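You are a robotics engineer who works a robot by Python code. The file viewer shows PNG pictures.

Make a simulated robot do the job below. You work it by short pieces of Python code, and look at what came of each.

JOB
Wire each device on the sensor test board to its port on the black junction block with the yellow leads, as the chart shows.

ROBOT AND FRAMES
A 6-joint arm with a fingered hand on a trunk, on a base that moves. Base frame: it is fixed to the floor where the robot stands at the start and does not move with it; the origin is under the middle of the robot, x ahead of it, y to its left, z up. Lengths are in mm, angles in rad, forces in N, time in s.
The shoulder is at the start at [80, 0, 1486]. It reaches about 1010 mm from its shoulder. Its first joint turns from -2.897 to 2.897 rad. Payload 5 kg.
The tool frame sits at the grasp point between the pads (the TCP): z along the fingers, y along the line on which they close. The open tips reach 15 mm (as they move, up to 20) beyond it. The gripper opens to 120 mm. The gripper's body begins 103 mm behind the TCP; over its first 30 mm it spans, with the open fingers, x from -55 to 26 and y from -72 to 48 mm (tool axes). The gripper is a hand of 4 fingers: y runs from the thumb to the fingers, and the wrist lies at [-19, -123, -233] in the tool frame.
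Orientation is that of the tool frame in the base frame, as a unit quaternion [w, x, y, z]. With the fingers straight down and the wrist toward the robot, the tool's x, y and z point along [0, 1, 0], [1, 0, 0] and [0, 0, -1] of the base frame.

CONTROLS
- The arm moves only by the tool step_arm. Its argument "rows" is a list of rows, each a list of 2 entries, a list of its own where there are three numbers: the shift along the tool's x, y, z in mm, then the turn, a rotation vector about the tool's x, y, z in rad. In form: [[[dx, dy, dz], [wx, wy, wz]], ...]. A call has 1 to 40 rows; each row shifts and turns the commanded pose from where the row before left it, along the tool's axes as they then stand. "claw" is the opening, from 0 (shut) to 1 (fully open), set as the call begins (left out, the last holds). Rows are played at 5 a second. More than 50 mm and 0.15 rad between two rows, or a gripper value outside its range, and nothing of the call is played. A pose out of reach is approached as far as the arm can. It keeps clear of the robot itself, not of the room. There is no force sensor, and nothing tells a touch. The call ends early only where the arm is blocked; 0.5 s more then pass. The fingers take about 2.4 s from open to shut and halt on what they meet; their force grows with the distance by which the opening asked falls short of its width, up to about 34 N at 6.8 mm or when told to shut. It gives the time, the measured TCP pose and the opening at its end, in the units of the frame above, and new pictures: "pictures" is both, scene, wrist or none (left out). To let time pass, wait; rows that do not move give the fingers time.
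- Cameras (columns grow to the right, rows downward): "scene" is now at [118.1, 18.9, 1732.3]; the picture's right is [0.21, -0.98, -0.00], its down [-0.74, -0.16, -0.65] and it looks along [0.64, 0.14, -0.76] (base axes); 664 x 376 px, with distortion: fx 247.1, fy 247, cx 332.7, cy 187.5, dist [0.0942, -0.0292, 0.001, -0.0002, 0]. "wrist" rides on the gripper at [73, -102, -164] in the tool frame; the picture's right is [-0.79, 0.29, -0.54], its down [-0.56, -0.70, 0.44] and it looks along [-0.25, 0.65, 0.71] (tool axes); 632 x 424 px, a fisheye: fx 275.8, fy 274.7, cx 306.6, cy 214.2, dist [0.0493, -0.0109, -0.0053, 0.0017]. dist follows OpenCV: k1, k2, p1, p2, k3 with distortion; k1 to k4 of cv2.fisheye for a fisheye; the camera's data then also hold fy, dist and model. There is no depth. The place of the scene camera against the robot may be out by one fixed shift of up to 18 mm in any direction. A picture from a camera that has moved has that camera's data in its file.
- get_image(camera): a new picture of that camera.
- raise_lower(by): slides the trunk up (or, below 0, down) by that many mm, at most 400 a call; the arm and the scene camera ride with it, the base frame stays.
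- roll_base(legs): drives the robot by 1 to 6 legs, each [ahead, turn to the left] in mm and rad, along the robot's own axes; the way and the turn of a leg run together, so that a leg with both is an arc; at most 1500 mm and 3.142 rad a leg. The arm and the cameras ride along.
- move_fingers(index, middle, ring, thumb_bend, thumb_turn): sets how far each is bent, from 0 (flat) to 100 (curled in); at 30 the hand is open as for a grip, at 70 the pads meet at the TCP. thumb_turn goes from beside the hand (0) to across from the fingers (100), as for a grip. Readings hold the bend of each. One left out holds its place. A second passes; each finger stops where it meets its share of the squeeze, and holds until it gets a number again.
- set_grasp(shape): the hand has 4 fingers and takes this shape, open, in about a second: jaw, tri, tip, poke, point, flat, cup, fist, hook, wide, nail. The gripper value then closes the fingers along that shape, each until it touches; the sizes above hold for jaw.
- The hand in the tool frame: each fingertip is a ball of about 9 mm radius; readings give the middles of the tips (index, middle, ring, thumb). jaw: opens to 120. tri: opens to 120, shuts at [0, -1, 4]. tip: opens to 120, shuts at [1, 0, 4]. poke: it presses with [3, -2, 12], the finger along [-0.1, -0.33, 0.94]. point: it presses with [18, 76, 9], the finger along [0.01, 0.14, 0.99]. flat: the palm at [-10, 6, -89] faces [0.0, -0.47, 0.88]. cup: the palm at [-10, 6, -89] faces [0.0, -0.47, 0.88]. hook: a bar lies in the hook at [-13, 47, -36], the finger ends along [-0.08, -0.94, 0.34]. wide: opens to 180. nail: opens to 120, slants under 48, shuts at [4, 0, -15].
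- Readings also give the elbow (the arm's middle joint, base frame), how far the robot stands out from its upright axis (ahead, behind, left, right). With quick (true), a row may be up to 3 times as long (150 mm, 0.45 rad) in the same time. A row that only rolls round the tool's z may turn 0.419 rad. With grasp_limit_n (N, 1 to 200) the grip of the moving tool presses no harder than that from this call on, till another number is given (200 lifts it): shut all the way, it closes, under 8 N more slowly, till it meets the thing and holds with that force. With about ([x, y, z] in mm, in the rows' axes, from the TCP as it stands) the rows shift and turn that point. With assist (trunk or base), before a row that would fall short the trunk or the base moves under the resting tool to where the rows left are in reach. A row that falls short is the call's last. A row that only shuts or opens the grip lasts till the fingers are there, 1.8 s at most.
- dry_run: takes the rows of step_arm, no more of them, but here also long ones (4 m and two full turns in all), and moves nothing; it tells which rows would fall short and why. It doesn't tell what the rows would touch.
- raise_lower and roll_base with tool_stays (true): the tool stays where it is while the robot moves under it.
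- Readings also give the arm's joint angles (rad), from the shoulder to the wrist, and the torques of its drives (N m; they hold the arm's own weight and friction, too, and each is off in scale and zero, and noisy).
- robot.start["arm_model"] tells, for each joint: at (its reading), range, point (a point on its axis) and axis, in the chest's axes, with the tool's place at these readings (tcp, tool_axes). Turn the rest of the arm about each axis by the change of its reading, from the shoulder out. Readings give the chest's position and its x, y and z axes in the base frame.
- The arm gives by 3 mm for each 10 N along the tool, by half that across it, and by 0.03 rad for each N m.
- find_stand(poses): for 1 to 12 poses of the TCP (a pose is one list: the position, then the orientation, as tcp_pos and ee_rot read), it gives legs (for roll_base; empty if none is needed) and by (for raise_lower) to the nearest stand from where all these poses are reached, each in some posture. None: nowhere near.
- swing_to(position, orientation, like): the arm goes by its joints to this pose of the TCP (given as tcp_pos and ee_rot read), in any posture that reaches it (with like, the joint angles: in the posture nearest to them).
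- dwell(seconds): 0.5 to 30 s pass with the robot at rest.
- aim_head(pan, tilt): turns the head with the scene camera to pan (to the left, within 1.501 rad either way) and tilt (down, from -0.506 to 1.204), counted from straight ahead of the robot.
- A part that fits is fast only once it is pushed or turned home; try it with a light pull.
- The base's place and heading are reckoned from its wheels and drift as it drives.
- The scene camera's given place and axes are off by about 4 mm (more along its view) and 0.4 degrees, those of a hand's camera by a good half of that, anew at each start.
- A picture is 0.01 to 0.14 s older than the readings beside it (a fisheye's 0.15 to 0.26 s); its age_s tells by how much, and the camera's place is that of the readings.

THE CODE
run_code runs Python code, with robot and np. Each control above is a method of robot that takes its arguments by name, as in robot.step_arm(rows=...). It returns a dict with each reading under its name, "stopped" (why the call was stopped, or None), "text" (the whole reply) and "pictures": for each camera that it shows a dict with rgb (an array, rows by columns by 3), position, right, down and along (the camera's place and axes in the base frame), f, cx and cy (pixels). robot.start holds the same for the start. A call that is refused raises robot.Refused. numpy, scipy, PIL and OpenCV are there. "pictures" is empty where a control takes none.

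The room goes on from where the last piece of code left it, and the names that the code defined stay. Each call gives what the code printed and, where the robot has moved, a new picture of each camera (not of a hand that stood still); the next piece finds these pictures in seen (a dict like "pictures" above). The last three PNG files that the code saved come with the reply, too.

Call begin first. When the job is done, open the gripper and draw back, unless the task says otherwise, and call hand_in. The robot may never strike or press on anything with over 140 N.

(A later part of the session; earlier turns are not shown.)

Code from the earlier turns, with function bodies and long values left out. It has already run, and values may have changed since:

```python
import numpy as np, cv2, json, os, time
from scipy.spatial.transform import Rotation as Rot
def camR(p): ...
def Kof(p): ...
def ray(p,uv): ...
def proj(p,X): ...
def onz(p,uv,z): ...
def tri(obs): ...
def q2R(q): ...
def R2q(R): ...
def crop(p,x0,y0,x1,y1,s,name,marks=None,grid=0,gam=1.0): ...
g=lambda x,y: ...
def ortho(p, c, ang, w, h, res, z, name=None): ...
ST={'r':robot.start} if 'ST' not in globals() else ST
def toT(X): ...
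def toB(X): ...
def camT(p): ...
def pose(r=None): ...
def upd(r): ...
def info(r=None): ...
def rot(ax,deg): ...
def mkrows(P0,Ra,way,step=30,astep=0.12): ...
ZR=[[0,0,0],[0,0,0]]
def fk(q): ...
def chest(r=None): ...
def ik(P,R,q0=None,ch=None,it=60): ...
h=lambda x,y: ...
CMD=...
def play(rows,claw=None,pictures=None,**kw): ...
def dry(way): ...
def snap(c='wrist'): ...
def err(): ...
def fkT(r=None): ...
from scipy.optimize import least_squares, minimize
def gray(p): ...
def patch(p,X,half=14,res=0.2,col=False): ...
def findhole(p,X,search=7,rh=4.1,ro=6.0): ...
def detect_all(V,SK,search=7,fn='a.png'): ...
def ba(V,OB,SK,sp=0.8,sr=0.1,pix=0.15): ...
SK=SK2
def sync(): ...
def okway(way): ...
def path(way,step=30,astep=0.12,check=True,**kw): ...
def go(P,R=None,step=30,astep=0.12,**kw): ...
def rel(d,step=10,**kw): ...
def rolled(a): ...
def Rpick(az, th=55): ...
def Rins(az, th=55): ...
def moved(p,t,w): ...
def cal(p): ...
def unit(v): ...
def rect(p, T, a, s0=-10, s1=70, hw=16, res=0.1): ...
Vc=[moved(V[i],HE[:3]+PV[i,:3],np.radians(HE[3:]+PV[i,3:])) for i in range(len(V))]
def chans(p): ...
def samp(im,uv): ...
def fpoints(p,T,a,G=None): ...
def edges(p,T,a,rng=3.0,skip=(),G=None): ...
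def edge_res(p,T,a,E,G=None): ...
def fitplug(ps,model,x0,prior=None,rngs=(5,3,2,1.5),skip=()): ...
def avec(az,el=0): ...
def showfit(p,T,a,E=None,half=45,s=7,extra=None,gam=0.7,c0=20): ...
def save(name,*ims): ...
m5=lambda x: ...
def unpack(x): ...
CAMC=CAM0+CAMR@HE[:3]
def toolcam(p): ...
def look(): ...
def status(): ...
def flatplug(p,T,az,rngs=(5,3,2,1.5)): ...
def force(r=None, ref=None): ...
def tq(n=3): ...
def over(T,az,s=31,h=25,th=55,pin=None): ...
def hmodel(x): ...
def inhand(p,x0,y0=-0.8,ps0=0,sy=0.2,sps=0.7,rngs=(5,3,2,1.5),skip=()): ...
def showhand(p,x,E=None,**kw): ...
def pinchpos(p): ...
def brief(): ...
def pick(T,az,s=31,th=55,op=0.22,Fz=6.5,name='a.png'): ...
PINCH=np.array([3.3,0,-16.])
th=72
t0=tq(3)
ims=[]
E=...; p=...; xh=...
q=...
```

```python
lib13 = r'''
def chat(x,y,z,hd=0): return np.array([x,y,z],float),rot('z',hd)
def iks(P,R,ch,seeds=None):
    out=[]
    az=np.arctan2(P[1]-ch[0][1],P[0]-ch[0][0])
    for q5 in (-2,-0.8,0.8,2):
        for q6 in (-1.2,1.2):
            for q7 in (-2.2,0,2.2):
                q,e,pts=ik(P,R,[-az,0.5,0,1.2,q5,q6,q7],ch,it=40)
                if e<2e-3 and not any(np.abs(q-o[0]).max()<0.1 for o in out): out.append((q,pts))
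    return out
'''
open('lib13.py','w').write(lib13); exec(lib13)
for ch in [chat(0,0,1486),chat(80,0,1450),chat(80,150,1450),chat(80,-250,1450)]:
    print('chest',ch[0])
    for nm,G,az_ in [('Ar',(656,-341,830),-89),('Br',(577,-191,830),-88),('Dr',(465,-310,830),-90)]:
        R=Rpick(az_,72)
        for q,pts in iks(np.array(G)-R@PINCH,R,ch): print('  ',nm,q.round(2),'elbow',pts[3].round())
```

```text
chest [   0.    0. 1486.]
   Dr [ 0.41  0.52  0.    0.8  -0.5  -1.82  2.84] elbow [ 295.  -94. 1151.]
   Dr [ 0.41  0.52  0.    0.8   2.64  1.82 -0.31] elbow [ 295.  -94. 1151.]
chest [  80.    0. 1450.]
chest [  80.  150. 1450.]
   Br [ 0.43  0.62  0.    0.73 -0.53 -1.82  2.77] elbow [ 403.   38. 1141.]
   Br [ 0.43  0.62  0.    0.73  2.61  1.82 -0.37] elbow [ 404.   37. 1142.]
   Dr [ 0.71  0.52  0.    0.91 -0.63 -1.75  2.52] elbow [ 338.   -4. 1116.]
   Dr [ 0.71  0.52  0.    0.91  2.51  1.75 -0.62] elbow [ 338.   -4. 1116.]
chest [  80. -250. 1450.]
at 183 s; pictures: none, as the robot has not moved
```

```python
for ch in [chat(110,0,1486)]:
    for nm,azs in [('valve',(120,145)),('rim',(120,145)),('air',(120,145)),('fork',(115,130)),('home',(130,160)),('p5',(95,120)),('p1',(95,120))]:
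        for az_ in azs:
            R=Rins(az_,72); P=SK[nm]+[0,0,22]-R@PINCH
            print(nm,az_,[(q.round(2).tolist(),int(pts[3][2])) for q,pts in iks(P,R,ch) if q[5]<0],'cam',(P+R@CAMC).round())
    for nm,G,az_ in [('Ar',(656,-341,830),-89),('Br',(577,-191,830),-88),('Cr',(505,-350,830),-90),('Dr',(465,-310,830),-90),('Dl',(460,240,830),90),('Bl',(570,380,830),90),('El',(980,340,830),90),('Er',(985,-200,830),90)]:
        R=Rpick(az_,72); print(nm,[(q.round(2).tolist(),int(pts[3][2])) for q,pts in iks(np.array(G)-R@PINCH,R,ch) if q[5]<0])
```

```text
valve 120 [([0.34, 0.38, 0.0, 0.91, -2.15, -0.05, 0.78], 1122)] cam [ 704. -188.  885.]
valve 145 [] cam [ 681. -268.  885.]
rim 120 [([0.06, 0.27, 0.0, 1.11, -1.35, -0.32, 0.04], 1104)] cam [700. -47. 895.]
rim 145 [([0.27, 0.24, 0.0, 1.16, 1.31, -0.33, -2.76], 1099)] cam [ 678. -127.  895.]
air 120 [([-0.18, 0.29, 0.0, 1.08, -1.42, -0.55, 0.17], 1106)] cam [698.  66. 893.]
air 145 [([0.02, 0.19, 0.0, 1.23, 0.72, -0.12, -2.12], 1093)] cam [675. -13. 893.]
fork 115 [([-0.39, 0.45, 0.0, 0.71, -1.61, -0.82, 0.53], 1136)] cam [696. 167. 857.]
fork 130 [([-0.3, 0.29, 0.0, 0.97, -1.63, -0.48, 0.4], 1106)] cam [675. 123. 857.]
home 130 [([-0.55, 0.43, 0.0, 0.89, -1.47, -0.73, 0.29], 1133)] cam [679. 262. 904.]
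home 160 [([-0.34, 0.25, 0.0, 1.17, -0.16, -0.1, -1.22], 1100)] cam [674. 163. 904.]
p5 95 [([-0.2, 0.09, 0.0, 1.23, -1.43, -0.98, 0.33], 1083)] cam [601.  45. 854.]
p5 120 [([-0.01, -0.1, 0.0, 1.44, -1.47, -0.38, 0.19], 1077)] cam [547. -18. 854.]
p1 95 [([-0.56, 0.25, 0.0, 1.02, -1.39, -1.31, 0.45], 1101)] cam [597. 205. 854.]
p1 120 [([-0.48, -0.01, 0.0, 1.35, -1.44, -0.83, 0.28], 1078)] cam [543. 143. 854.]
Ar []
Br [([0.19, 0.38, 0.0, 1.03, -0.42, -1.98, 2.97], 1122)]
Cr [([0.54, 0.36, 0.0, 1.06, -0.57, -1.85, 2.67], 1118)]
Dr [([0.51, 0.2, 0.0, 1.29, -0.57, -1.92, 2.66], 1095)]
Dl [([-0.8, -0.4, 0.0, 1.89, -0.35, -0.85, 1.05], 1096)]
Bl [([-0.85, 0.03, 0.0, 1.51, -0.37, -0.92, 1.09], 1080)]
El []
Er []
at 183 s; pictures: none, as the robot has not moved
```

```python
rel([0,-40,70],step=12)
r=upd(robot.roll_base(legs=[[110,0]],tool_stays=True)); print(r['text']); print(err()); 
p=look(); xh,E,q=inhand(p,xh,y0=-2.5,sy=3,ps0=-6,sps=12); print(xh,q)
upd(robot.aim_head(pan=0,tilt=1.0))
```

```text
time_s: 187.3
tcp_pos: [805.3, 269.6, 890.9]
ee_rot: [-0.135, 0.537, 0.828, 0.084]
opening: 7.7
shape: nail
bend: [74.0, 100.0, 100.0, 48.0, 100.0]
fingertips: [[5.1, 10.8, -14.2], [-10.5, -2.6, -69.1], [-32.7, -4.9, -76.6], [3.2, -16.8, -16.8]]
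joint angles: [-0.302, -0.058, 0.0, 1.829, 0.119, -1.077, 0.325]
joint torques: [2.69, 7.92, 2.19, 9.47, 0.52, 2.01, -0.12]
elbow: [462.8, -71.1, 1077.6]
trunk travel left (down, up): [-765.0, 75.0]
robot x, y, heading: [377.4, -110.6, 0.356]
stands out: [601.0, 296.0, 338.0, 338.0]
chest position: [376.1, -107.2, 1485.0]
chest axes: [[0.9377, 0.3473, -0.0008], [-0.3473, 0.9377, -0.0001], [0.0008, 0.0003, 1.0]]
head pan, tilt: [0.0, 0.901]
(array([ 1.052, -1.101,  2.137]), array([0.279, 0.356, 0.103]))
[30.31   1.568 -4.228 73.727 -5.57 ] (63, 0.17)
at 188 s; pictures: scene, wrist
```

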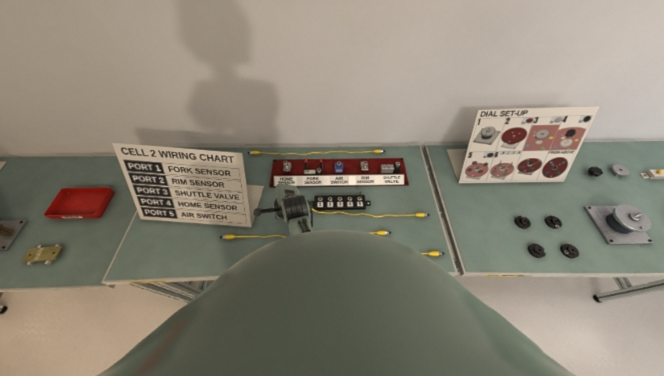

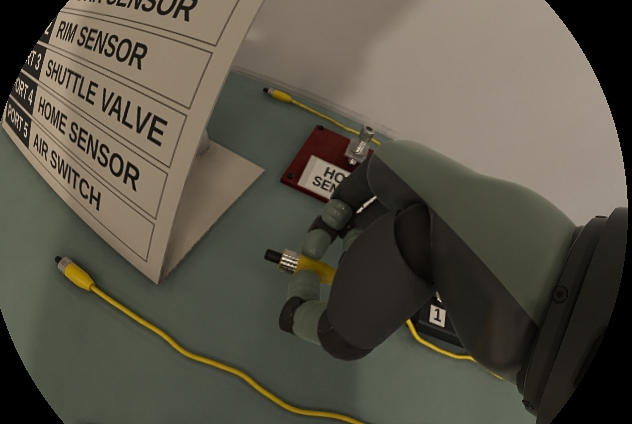

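```python
lib14 = r'''
def Rfor(a,az):
    R=Rins(az,72); v=R@a; ax=np.cross(v,[0,0,-1.]); s=np.linalg.norm(ax)
    return (rot(ax,np.degrees(np.arctan2(s,-v[2])))@R) if s>1e-9 else R
def at(G,R,pt=None): return (np.array(G,float)-R@(PINCH if pt is None else pt),R)
def joints(way,n=6):
    q=np.array(ST['r']['joint angles']);P,R=CMD; out=[]
    for P1,R1 in way:
        R1=R if R1 is None else R1; rv=Rot.from_matrix(R.T@R1).as_rotvec()
        for i in range(1,n+1):
            q0=q; q,e,pts=ik(P+(np.array(P1)-P)*i/n,R@Rot.from_rotvec(rv*i/n).as_matrix(),q)
        out.append(q); print('  q',q.round(2),'e',round(e,3),'elbow',pts[3].round(),'wrist',pts[5].round(),'cam',(P1+R1@CAMC).round()); P,R=np.array(P1),R1
    return out
def track(p=None,show=None):
    global xh
    p=p or look(); xh,E,q=inhand(p,xh,y0=-3.5,sy=3,ps0=-5,sps=12); T,a=hmodel(xh)
    print('hand',xh,q,'tip',p['P']+p['R']@T,'axis',p['R']@a,brief())
    if show: save(show,showhand(p,xh,E,half=60,s=6))
    return p,E
'''
open('lib14.py','w').write(lib14); exec(lib14)
w=[at((650,80,970),Rpick(100,72)),at((660,0,1000),rot(Rpick(105)[:,1],-45)@Rpick(105,72)),at((680,-80,1000),Rins(105,72))]
joints(w); path(w,step=15,astep=0.07); p,E=track(show='a.png')
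S=snap('scene'); crop(S,230,110,470,280,5,'b.png')
```

```text
q [ 0.08 -0.04  0.    1.99  0.41 -1.37 -0.11] e 0.0 elbow [ 216.   -2. 1078.] wrist [ 544.  -29. 1169.] cam [ 548.   81. 1132.]
  q [-0.13 -0.06  0.    2.13 -0.29 -1.34 -0.33] e 0.0 elbow [ 206.    2. 1078.] wrist [ 521.   44. 1204.] cam [ 530.   98. 1101.]
  q [-0.25 -0.13  0.    1.85 -1.15 -0.97 -0.17] e 0.0 elbow [ 178.   -4. 1078.] wrist [ 510.   81. 1089.] cam [541.  51. 981.]
hand [30.44   2.606 -3.989 74.057 -3.062] (60, 0.11) tip [677.658 -85.698 971.559] axis [-0.066  0.022 -0.998] open 7.6 idx [4.7, 11.5, -15.6] thumb [3.7, -16.8, -16.6]
at 196 s; pictures: scene, wrist, a.png, b.png
```

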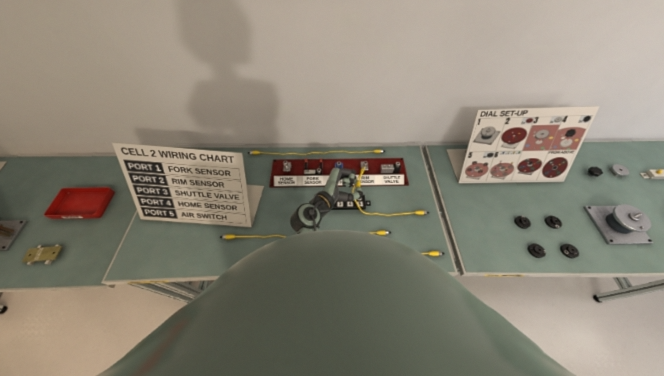

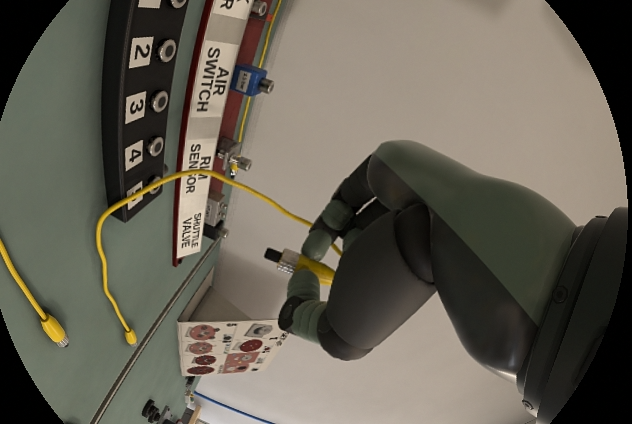

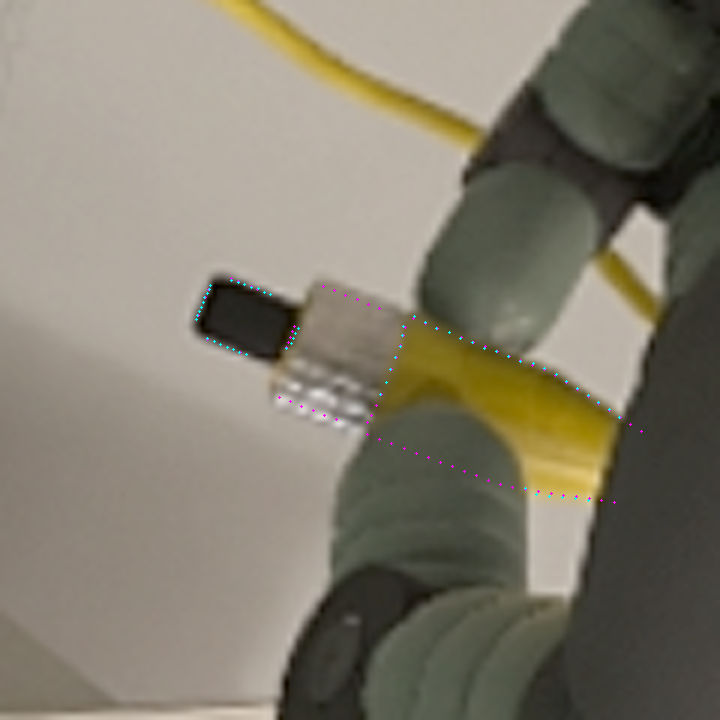

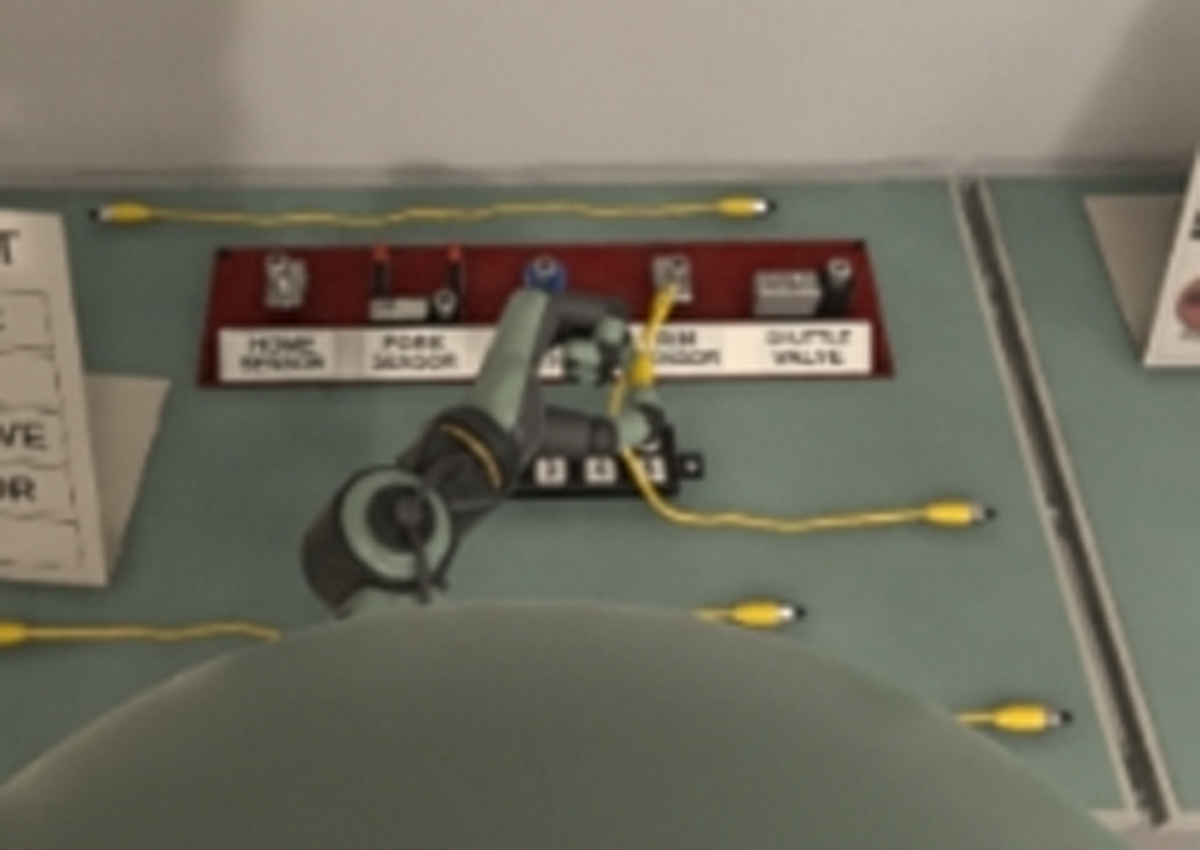

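```python
lib15 = r'''
def sockobs(p,ks=None,search=5,thr=0.62,minel=14):
    o={}
    for k in (ks or SK):
        uv=proj(p,SK[k]); d=unit(p['position']-SK[k])
        if 12<uv[0]<600 and 8<uv[1]<416 and np.hypot(uv[0]-306,uv[1]-214)<312 and d[2]>np.sin(np.radians(minel)):
            uv,sc,G=findhole(p,SK[k],search)
            if sc>thr: o[k]=(uv,sc,G-SK[k])
    return o
def reloc(ps,search=5,apply=True):
    obs=[(p,sockobs(p,[k for k in SK if k not in USED],search)) for p in ps]; obs=[o for o in obs if o[1]]
    c=np.mean(list(SK.values()),0)
    tf=lambda x,X:c+rot('z',x[3])@(X-c)+x[:3]
    def f(x):
        out=[]
        for i,(p,o) in enumerate(obs):
            d=x[4+6*i:10+6*i]; q=moved(p,d[:3],np.radians(d[3:]))
            out+=[((proj(q,[tf(x,SK[k]) for k in o])-np.array([v[0] for v in o.values()]))/0.15).ravel(),d[:3]/0.65,d[3:]/0.06]
        return np.concatenate(out+[x[:4]/np.array([10,10,1,1])])
    s=least_squares(f,np.zeros(4+6*len(obs)),loss='soft_l1',f_scale=2); x=s.x
    print('reloc',x[:4],[list(o) for p,o in obs],'res',np.median(np.abs(s.fun)).round(2))
    if apply:
        for k in SK: SK[k]=tf(x,SK[k])
    return x
USED=set() if 'USED' not in globals() else USED
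'''
open('lib15.py','w').write(lib15); exec(lib15)
ps=[p]
for G,az_ in [((710,-170,1030),110),((770,-250,1030),110),((860,-280,1010),112)]:
    go(*at(G,Rins(az_,72)),step=15); p,E=track(); ps.append(p)
for p in ps: print({k:(round(v[1],2),v[2][:2].round(1).tolist()) for k,v in sockobs(p,search=7).items()})
S=snap('scene'); crop(S,230,110,470,280,5,'b.png')
```

```text
hand [30.141  3.012 -3.871 74.754 -4.446] (51, 0.11) tip [ 706.581 -174.503  999.929] axis [-0.094  0.021 -0.995] open 7.6 idx [4.7, 11.5, -15.6] thumb [2.5, -16.7, -15.4]
hand [30.162  2.208 -4.192 74.765 -4.607] (59, 0.11) tip [ 767.317 -253.737 1000.903] axis [-0.096  0.019 -0.995] open 7.4 idx [4.7, 11.5, -15.6] thumb [2.5, -16.7, -15.4]
hand [30.114  4.063 -3.068 77.257 -8.074] (56, 0.11) tip [ 856.646 -283.299  978.773] axis [-0.172  0.033 -0.985] open 7.1 idx [5.2, 11.4, -13.2] thumb [2.9, -16.9, -17.0]
{'p2': (0.89, [1.4, 1.0]), 'p3': (0.87, [1.6, 1.2]), 'p4': (0.85, [1.4, 1.4])}
{'p4': (0.93, [1.0, 1.2]), 'p5': (0.97, [0.8, 1.6])}
{'rim': (0.7, [-2.4, 1.6])}
{'valve': (0.79, [-0.6, 2.8])}
at 202 s; pictures: scene, wrist, b.png
```

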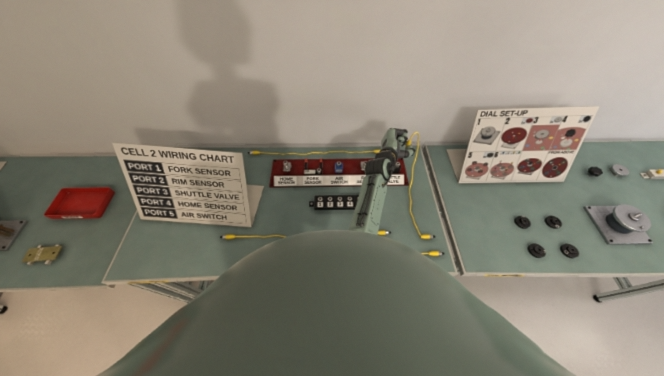

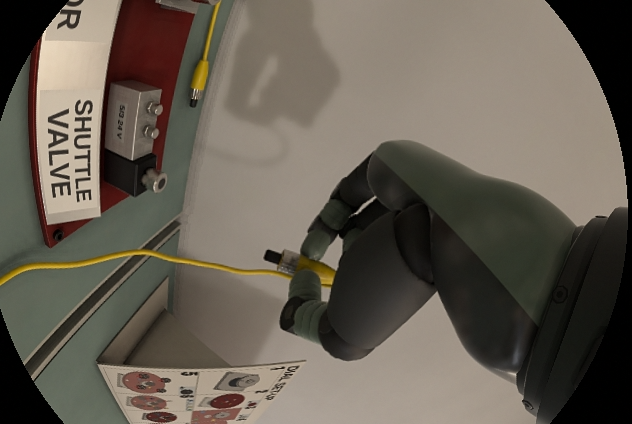

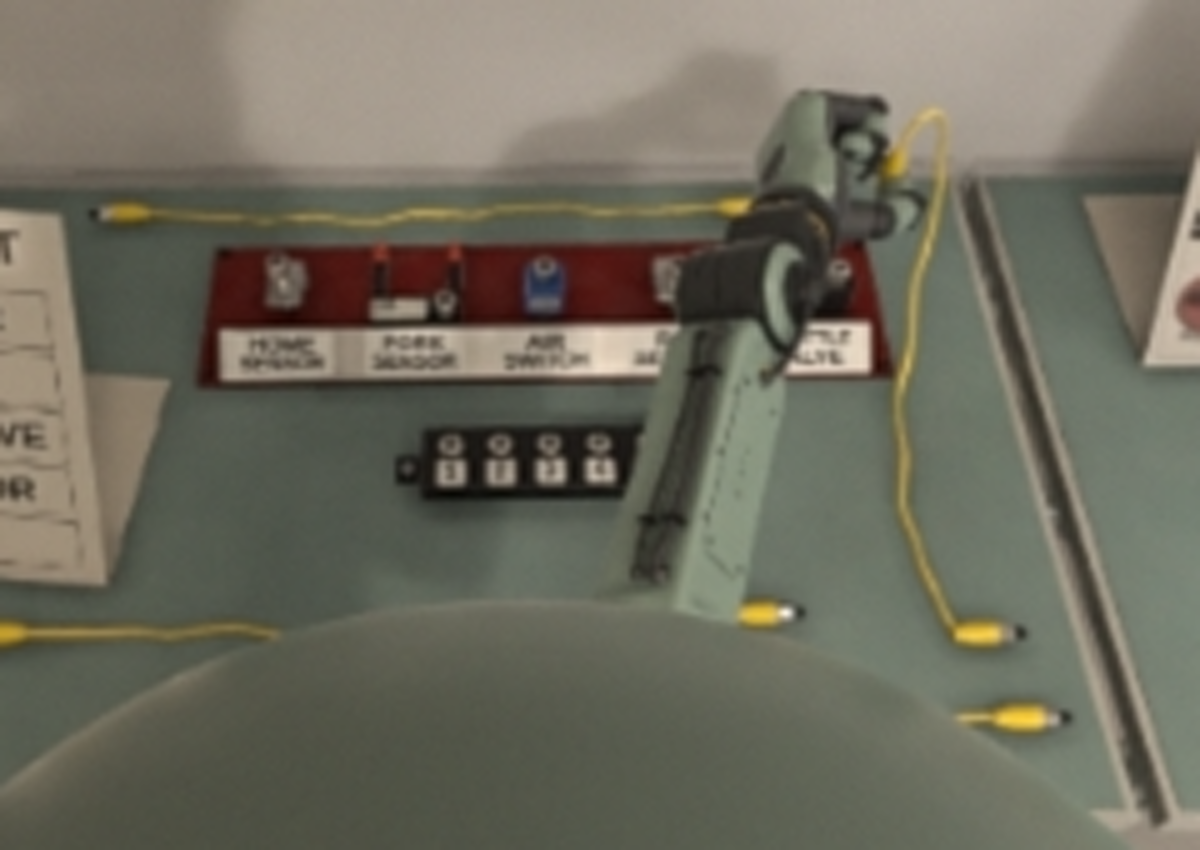

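```python
reloc(ps,search=7)
play([ZR]*3,claw=0.0,grasp_limit_n=16); p,E=track()
T,a=hmodel(xh)
for az_ in (112,118,124): joints([at(SK['valve']+[0,0,30],Rfor(a,az_),T),at(SK['valve']+[0,0,-10],Rfor(a,az_),T)])
```

```text
reloc [ 2.052  1.174 -1.248 -0.046] [['p2', 'p3', 'p4'], ['p4', 'p5'], ['rim'], ['valve']] res 0.2
hand [29.953  4.425 -2.704 77.034 -6.527] (55, 0.11) tip [ 858.02  -283.397  979.117] axis [-0.147  0.039 -0.988] open 7.3 idx [5.2, 11.4, -13.2] thumb [2.9, -16.9, -17.0]
  q [ 0.26  0.36  0.    0.96 -2.06 -0.28  0.76] e 0.0 elbow [ 367.  -47. 1119.] wrist [ 676. -131.  999.] cam [ 725. -161.  898.]
  q [ 0.26  0.43  0.    0.72 -2.45 -0.39  1.18] e 0.0 elbow [ 392.  -54. 1133.] wrist [ 676. -131.  959.] cam [ 725. -161.  858.]
  q [ 0.31  0.34  0.    1.   -2.5  -0.15  1.17] e 0.001 elbow [ 356.  -53. 1115.] wrist [ 662. -152.  999.] cam [ 714. -177.  898.]
  q [ 0.31  0.4   0.    0.77 -2.83 -0.3   1.52] e 0.0 elbow [ 379.  -60. 1127.] wrist [ 662. -152.  959.] cam [ 714. -177.  858.]
  q [ 0.37  0.33  0.    1.02 -0.51  0.13 -0.84] e 0.0 elbow [ 349.  -60. 1113.] wrist [ 650. -175.  999.] cam [ 704. -194.  898.]
  q [ 0.37  0.39  0.    0.79 -0.23  0.29 -1.13] e 0.0 elbow [ 370.  -68. 1124.] wrist [ 650. -175.  958.] cam [ 704. -194.  858.]
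at 203 s; pictures: scene, wrist
```

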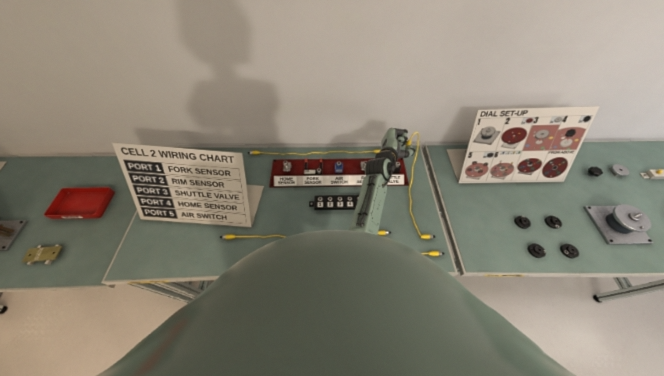

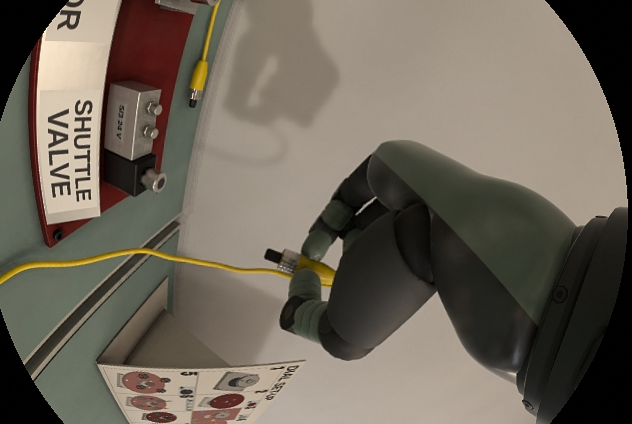

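```python
c,C=chest()
for dz in (-100,-150):
  for az_ in (112,120,128):
    for h_ in (30,-10):
        q,e,pts=ik(*at(SK['valve']+[0,0,h_],Rfor(a,az_),T),[0.3,0.2,0,1.3,-0.6,-0.4,-0.7],(c+[0,0,dz],C)); print(dz,az_,h_,q.round(2),round(e,3),pts[3].round())
```

```text
-100 112 30 [ 0.26  0.3   0.    1.35 -0.91 -0.31 -0.43] 0.0 [ 346.  -41. 1009.]
-100 112 -10 [ 0.26  0.31  0.    1.22 -1.28 -0.25 -0.04] 0.0 [ 350.  -42. 1011.]
-100 120 30 [ 0.33  0.28  0.    1.39 -0.19 -0.21 -1.15] 0.0 [ 334.  -48. 1005.]
-100 120 -10 [ 0.33  0.29  0.    1.26 -0.45 -0.09 -0.89] 0.0 [ 337.  -50. 1007.]
-100 128 30 [ 0.4   0.27  0.    1.39  0.7  -0.27 -2.04] 0.0 [ 329.  -57. 1005.]
-100 128 -10 [ 0.4   0.28  0.    1.26  1.11 -0.19 -2.46] 0.0 [ 331.  -59. 1006.]
-150 112 30 [ 0.26  0.31  0.    1.49 -0.64 -0.42 -0.72] 0.0 [348. -42. 960.]
-150 112 -10 [ 0.26  0.3   0.    1.38 -0.84 -0.33 -0.5 ] 0.0 [346. -41. 959.]
-150 120 30 [ 0.33  0.28  0.    1.52 -0.11 -0.35 -1.23] 0.0 [337. -49. 956.]
-150 120 -10 [ 0.33  0.28  0.    1.42 -0.17 -0.24 -1.17] 0.0 [334. -48. 955.]
-150 128 30 [ 0.4   0.28  0.    1.53  0.46 -0.39 -1.79] 0.001 [331. -58. 956.]
-150 128 -10 [ 0.4   0.27  0.    1.42  0.63 -0.29 -1.97] 0.0 [328. -57. 955.]
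at 203 s; pictures: none, as the robot has not moved
```

```python
r=upd(robot.raise_lower(by=-150,tool_stays=True)); info(); print(err())
p,E=track(); T,a=hmodel(xh); R=Rfor(a,118)
w=[at(SK['valve']+[0,0,60],R,T)]; joints(w); path(w,step=10,astep=0.05); p,E=track(); ps=[p]; print(sockobs(p,['valve'],minel=5))
def ring(X,r,n=24): t=np.linspace(0,2*np.pi,n,endpoint=False); return X+r*np.c_[np.cos(t),np.sin(t),0*t]
def view(p,k,half=50,s=8,E=None):
    T,a=hmodel(xh); Tw=p['P']+p['R']@T; aw=p['R']@a; c=(proj(p,Tw-15*aw)+proj(p,SK[k]))/2
    x0=int(np.clip(c[0]-half,0,632-2*half));y0=int(np.clip(c[1]-half,0,424-2*half))
    im=crop(p,x0,y0,x0+2*half,y0+2*half,s,None,gam=0.7).copy(); px=lambda m:(int((m[0]-x0+.5)*s),int((m[1]-y0+.5)*s))
    for m in proj(p,fpoints(p,Tw,aw)[0]): cv2.circle(im,px(m),1,(255,0,255),-1)
    for m in proj(p,np.vstack([ring(SK[k],4.1),ring(SK[k],8)])): cv2.circle(im,px(m),1,(0,255,0),-1)
    return im
i1=view(p,'valve',70,5)
go(*at(SK['valve']+[0,0,25],R,T),step=8); p,E=track(); print(sockobs(p,['valve'],minel=2))
save('a.png',i1,view(p,'valve',50,7))
```

```text
t 205.6 P [ 869.679 -294.452 1008.6  ] x [-0.125  0.287 -0.95 ] y [ 0.926  0.377 -0.008] z [ 0.356 -0.881 -0.313] open 7.2 bend [74.0, 100.0, 100.0, 48.0, 100.0] q [0.284, 0.379, 0.0, 1.691, -0.318, -0.787, -1.093] chest z 1337.0
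(array([3.596, 0.602, 0.406]), array([0.025, 0.505, 0.149]))
hand [29.918  4.437 -2.774 77.526 -6.537] (53, 0.12) tip [ 858.152 -283.147  979.847] axis [-0.15   0.047 -0.988] open 7.2 idx [5.2, 11.4, -13.2] thumb [2.9, -16.9, -17.0]
  q [ 0.31  0.3   0.    1.58 -0.23 -0.42 -1.13] e 0.0 elbow [342. -49. 960.] wrist [ 662. -152. 1027.] cam [ 714. -177.  926.]
hand [30.014  2.883 -3.736 76.24  -5.513] (57, 0.1) tip [ 877.087 -276.603  941.668] axis [ 0.022 -0.006 -1.   ] open 7.2 idx [5.2, 11.4, -13.2] thumb [2.9, -16.9, -17.0]
{}
hand [30.042  2.752 -3.85  76.29  -5.519] (57, 0.11) tip [ 876.184 -275.182  905.459] axis [ 0.021 -0.005 -1.   ] open 7.2 idx [5.2, 11.4, -13.2] thumb [2.9, -16.9, -17.0]
{}
at 208 s; pictures: scene, wrist, a.png
```

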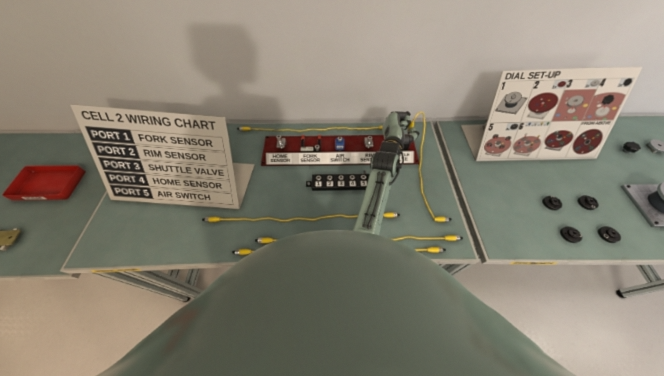

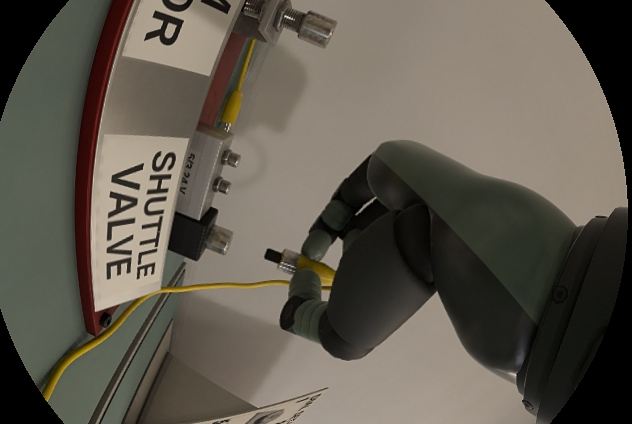

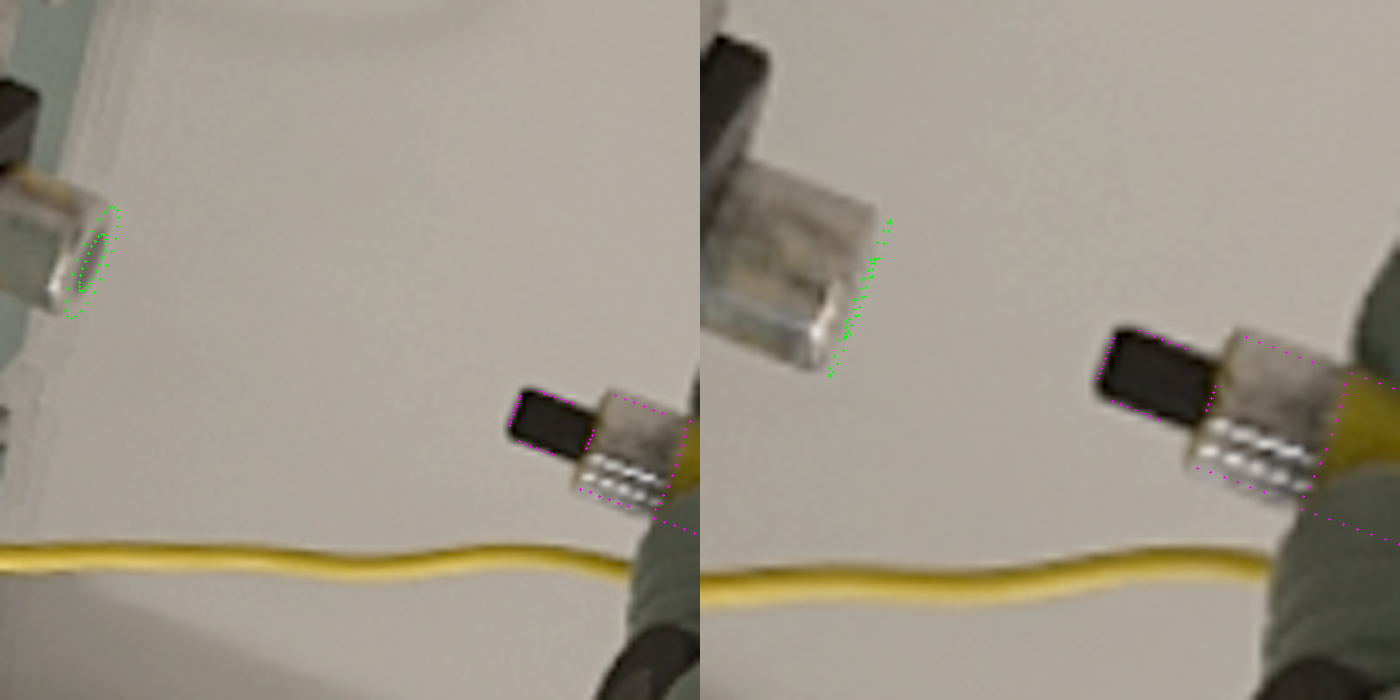

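```python
lib16 = r'''
def frame(p,X):
    er=X-p['position']; er[2]=0; er=unit(er); return er,np.cross(er,[0,0,1.])   # range, right
def side(p,X,hw=16,z0=-14,z1=30,res=0.06,gam=0.75,model=True,txt=''):
    er,el=frame(p,X); u=np.arange(-hw,hw,res); z=np.arange(z1,z0,-res); U,Z=np.meshgrid(u,z)
    G=X+U[...,None]*el+Z[...,None]*np.array([0,0,1.])
    uv=proj(p,G.reshape(-1,3)).reshape(U.shape+(2,)).astype(np.float32)
    im=cv2.remap(p['rgb'],uv[...,0],uv[...,1],cv2.INTER_CUBIC); im=(255*(im/255.)**gam).astype(np.uint8)
    px=lambda a,b:(int(round((a+hw)/res)),int(round((z1-b)/res)))
    def onp(Y):
        d=Y-p['position']; Q=p['position']+d*(((X-p['position'])@er)/(d@er))[:,None]-X; return np.c_[Q@el,Q[:,2]]
    for a in range(-int(hw)+1,int(hw)):
        x,y=px(a,z0); cv2.line(im,(x,y),(x,y-(14 if a%5==0 else 6)),(0,255,255),1)
        if a%5==0: cv2.putText(im,str(a),(x-6,y-17),0,.4,(0,255,255),1)
    for b in range(int(z0)+1,int(z1)):
        x,y=px(-hw,b); cv2.line(im,(x,y),(x+(14 if b%5==0 else 6),y),(0,255,255),1)
        if b%5==0: cv2.putText(im,str(b),(x+16,y+4),0,.4,(0,255,255),1)
    if model:
        for a,b in onp(ring(X,8,20)): cv2.circle(im,px(a,b),1,(0,255,0),-1)
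        for b in range(-8,0,2):
            for g in (-8,8): cv2.circle(im,px(g,b),1,(0,255,0),-1)
        T,a=hmodel(xh)
        if model==True:
            for a,b in onp(fpoints(p,p['P']+p['R']@T,p['R']@a)[0]): cv2.circle(im,px(a,b),1,(255,0,255),-1)
    cv2.putText(im,txt,(50,14),0,.5,(255,0,0),1)
    return im
def ring(X,r,n=24): t=np.linspace(0,2*np.pi,n,endpoint=False); return X+r*np.c_[np.cos(t),np.sin(t),0*t]
def tipoff(p,k):
    T,a=hmodel(xh); d=p['P']+p['R']@T-SK[k]; er,el=frame(p,SK[k]); aw=p['R']@a
    return np.array([d@er,d@el,d[2]]),np.degrees([aw@er,aw@el])
def mv(p,k,d,step=3):
    er,el=frame(p,SK[k]); rel(d[0]*er+d[1]*el+np.array([0,0,d[2]]),step=step)
'''
open('lib16.py','w').write(lib16); exec(lib16)
k='valve'; o,t=tipoff(p,k); print(o,t)
mv(p,k,[-o[0],-o[1],12-o[2]],5); p,E=track(); o,t=tipoff(p,k); print(o,t); i1=side(p,SK[k])
mv(p,k,[0,0,-8],4); p,E=track(); o,t=tipoff(p,k); print(o,t)
save('a.png',i1,side(p,SK[k]))
```

```text
[ 0.763 -3.032 24.23 ] [ 1.184 -0.411]
hand [30.023  3.092 -3.642 76.613 -5.791] (56, 0.1) tip [ 873.114 -277.766  894.447] axis [ 0.015 -0.003 -1.   ] open 7.2 idx [5.2, 11.4, -13.2] thumb [2.9, -16.9, -17.0]
[-0.435  0.793 13.217] [ 0.785 -0.311]
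hand [29.636  6.808 -1.121 80.591 -9.181] (52, 0.16) tip [ 874.896 -279.321  885.325] axis [-0.071  0.03  -0.997] open 7.2 idx [5.2, 11.4, -13.2] thumb [2.9, -16.9, -17.0]
[1.896 1.185 4.095] [-4.373  0.699]
at 210 s; pictures: scene, wrist, a.png
```

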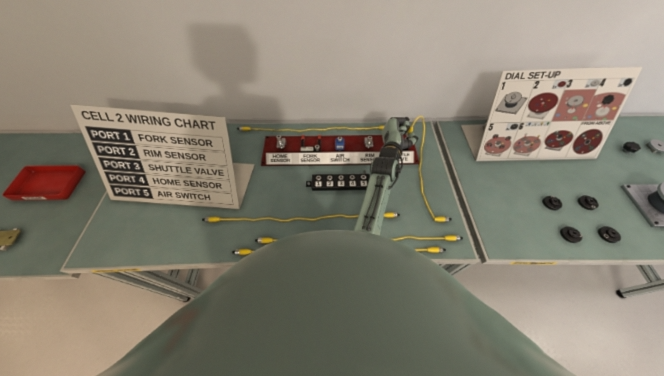

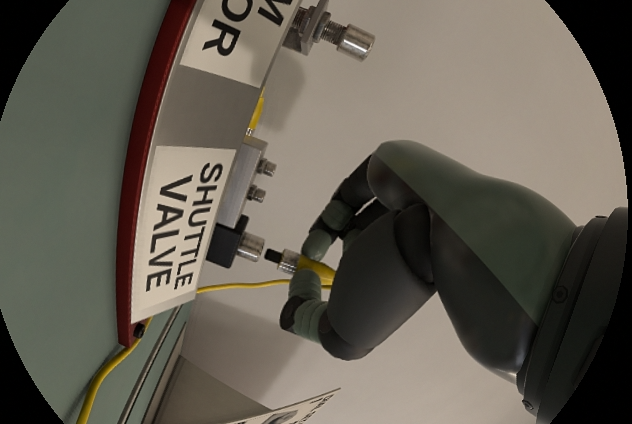

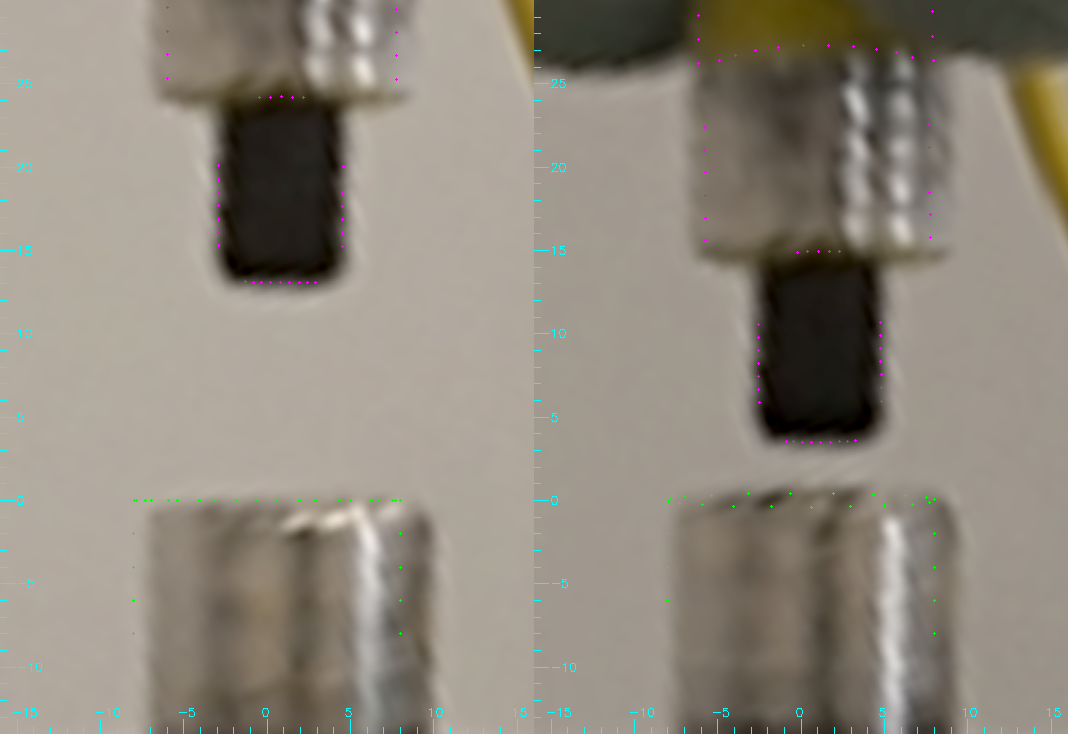

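```python
xh=np.array([30.03,2.9,-3.75,76.4,-5.6]); t0=tq(4); ims=[]
mv(p,k,[0,-0.2,-2])
for i in range(5):
    mv(p,k,[0,0,-1.2]); F=force(ref=t0); p=look(); er,el=frame(p,SK[k]); print(tipoff(p,k)[0],'F',np.array([F@er,F@el,F[2]]),brief())
    ims.append(side(p,SK[k],hw=12,z0=-8,z1=26,res=0.07))
    if F[2]>3.5: break
save('a.png',*ims)
```

```text
[-0.027  1.135  0.778] F [ 0.372 -0.24  -0.122] open 6.7 idx [5.2, 11.4, -13.2] thumb [3.2, -16.6, -15.6]
[-0.78   1.725  0.071] F [ 0.413 -0.467  0.524] open 6.7 idx [5.2, 11.4, -13.2] thumb [3.2, -16.6, -15.6]
[ 0.048  0.509 -1.746] F [ 0.363 -0.004  1.772] open 6.7 idx [5.2, 11.4, -13.2] thumb [3.2, -16.6, -15.6]
[-0.306  0.267 -2.16 ] F [ 0.119 -0.459  2.329] open 6.7 idx [5.2, 11.4, -13.2] thumb [3.2, -16.6, -15.6]
[ 0.723  0.983 -2.278] F [-0.229 -0.785  3.522] open 6.7 idx [5.2, 11.4, -13.2] thumb [3.4, -16.7, -17.0]
at 216 s; pictures: scene, wrist, a.png
```

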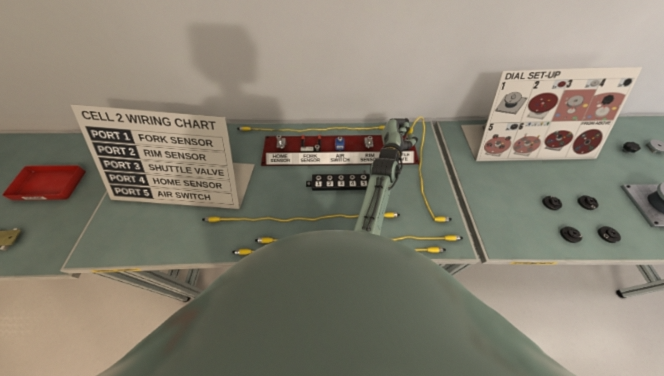

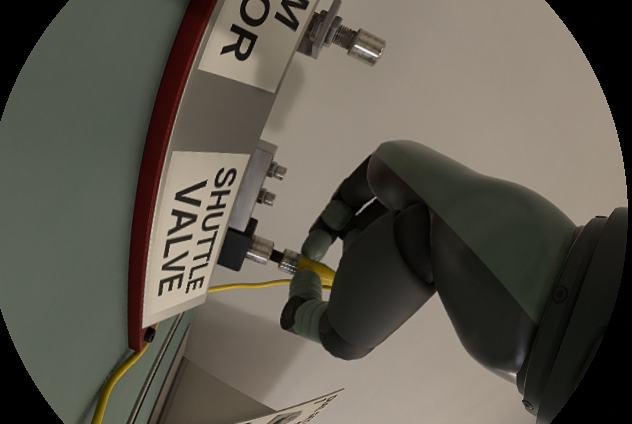

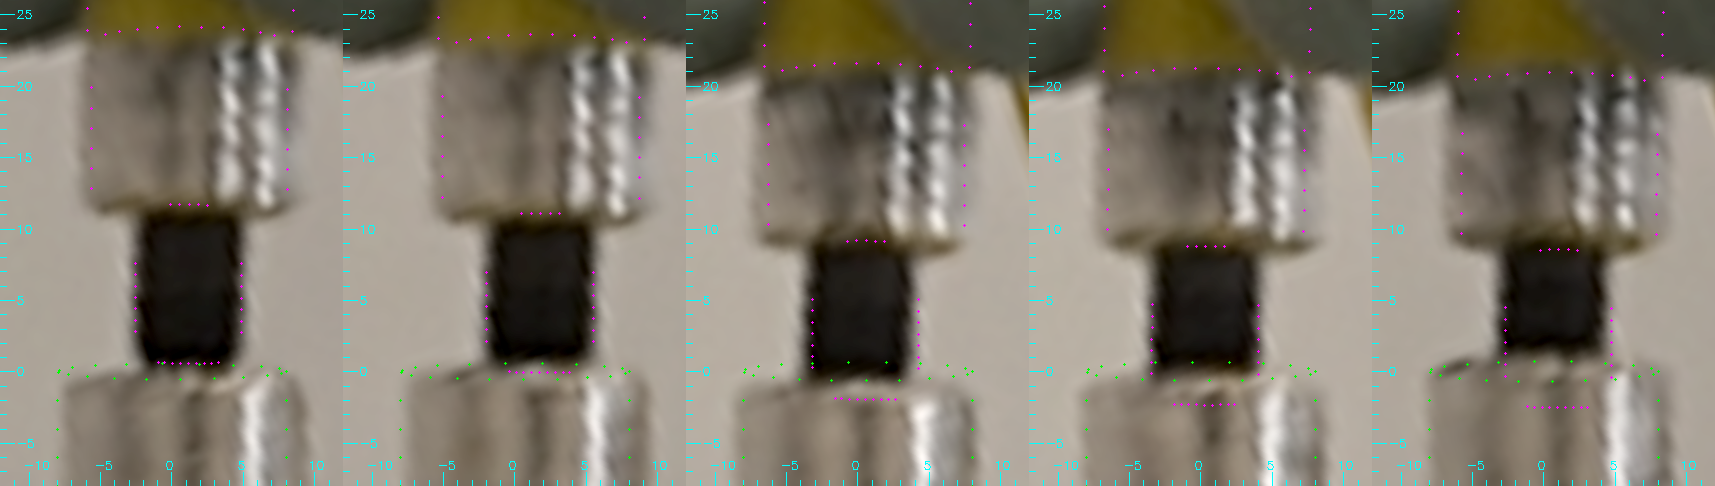

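```python
ims=[]
for i in range(6):
    mv(p,k,[0,0,-1.3]); F=force(ref=t0); p=look(); print(tipoff(p,k)[0],'F',np.array([F@er,F@el,F[2]]),brief())
    ims.append(side(p,SK[k],hw=11,z0=-8,z1=26,res=0.07))
    if F[2]>9: break
save('a.png',*ims)
```

```text
[-0.084  1.04  -3.562] F [ 0.829 -0.267  5.05 ] open 6.4 idx [5.2, 11.4, -13.2] thumb [3.4, -16.7, -17.0]
[ 0.048  1.421 -5.097] F [ 1.025 -0.612  4.824] open 6.4 idx [5.2, 11.4, -13.2] thumb [2.0, -15.9, -16.8]
[-0.308  1.211 -4.928] F [-1.258 -0.624  6.186] open 6.4 idx [5.2, 11.4, -13.2] thumb [2.0, -15.9, -16.8]
[ 1.625  1.172 -6.079] F [1.469 0.022 7.502] open 6.5 idx [5.2, 11.4, -13.2] thumb [2.0, -15.9, -16.8]
[ 0.922  0.616 -6.109] F [ 0.647 -0.113  8.397] open 6.4 idx [5.2, 11.4, -13.2] thumb [2.0, -15.9, -16.8]
[-0.088 -0.113 -6.993] F [ 0.633 -0.184  8.649] open 6.4 idx [5.2, 11.4, -13.2] thumb [2.0, -15.9, -16.8]
at 219 s; pictures: scene, wrist, a.png
```

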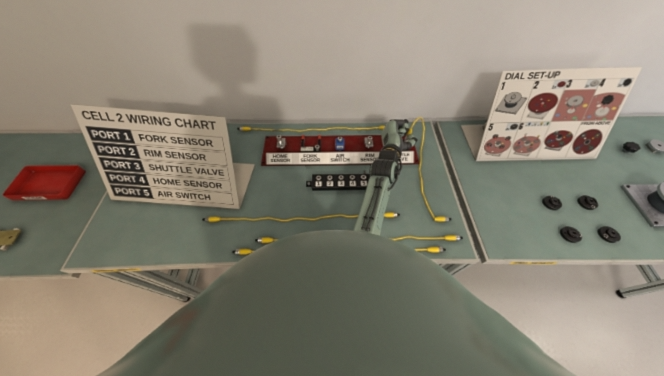

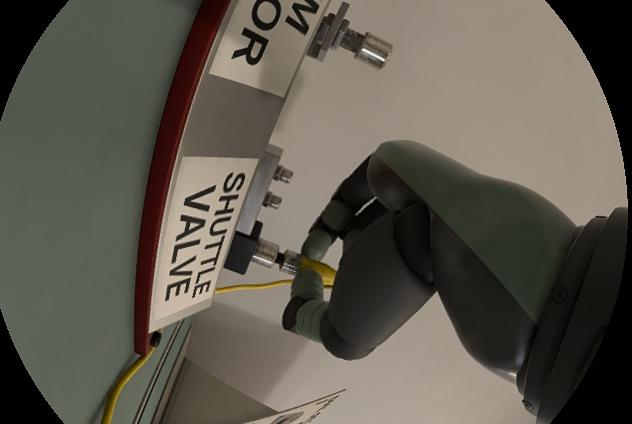

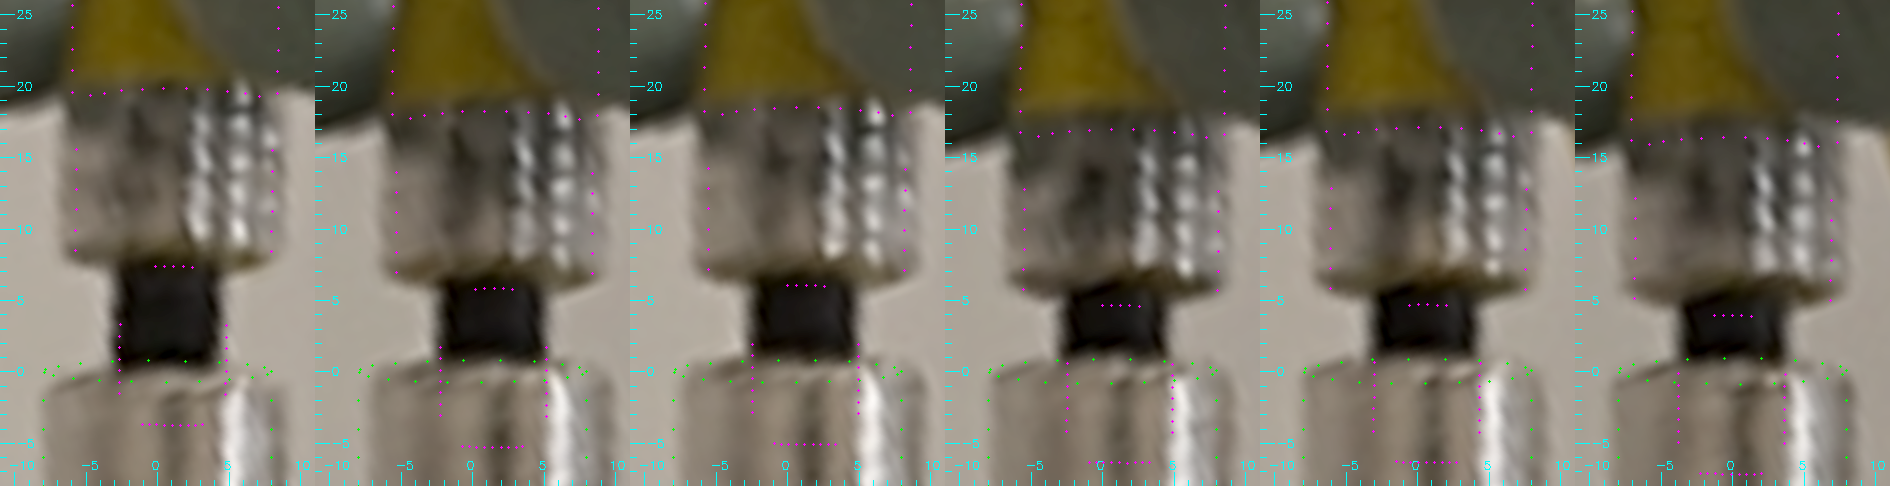

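```python
ims=[]
for i in range(6):
    mv(p,k,[0,0,-1.5]); F=force(ref=t0); p=look(); print(tipoff(p,k)[0],'F',np.array([F@er,F@el,F[2]]),brief(),err()[1])
    ims.append(side(p,SK[k],hw=11,z0=-8,z1=26,res=0.07))
    if F[2]>15: break
save('a.png',*ims)
```

```text
[-0.017 -0.333 -7.09 ] F [0.573 0.359 9.836] open 6.4 idx [5.2, 11.4, -13.2] thumb [2.0, -15.9, -16.8] [0.378 0.048 0.277]
[-0.279  0.821 -8.461] F [-1.219 -0.306 12.18 ] open 6.5 idx [4.4, 11.8, -14.9] thumb [2.0, -15.9, -16.8] [ 0.168 -0.196  0.247]
[-0.044 -0.239 -9.317] F [ 0.741  0.782 12.865] open 6.7 idx [4.4, 11.8, -14.9] thumb [0.7, -16.2, -18.1] [0.32  0.091 0.359]
[ -0.245  -0.498 -12.3  ] F [-0.156  0.622  9.137] open 6.5 idx [4.4, 11.8, -14.9] thumb [0.7, -16.2, -18.1] [0.361 0.275 0.305]
[  0.643   0.244 -13.6  ] F [-2.902  1.045 11.156] open 6.7 idx [5.4, 10.1, -14.9] thumb [2.5, -16.6, -16.3] [0.361 0.275 0.305]
[  0.717   0.228 -13.567] F [-4.228  1.396 13.435] open 6.7 idx [5.4, 10.1, -14.9] thumb [2.5, -16.6, -16.3] [0.32  0.091 0.359]
at 222 s; pictures: scene, wrist, a.png
```

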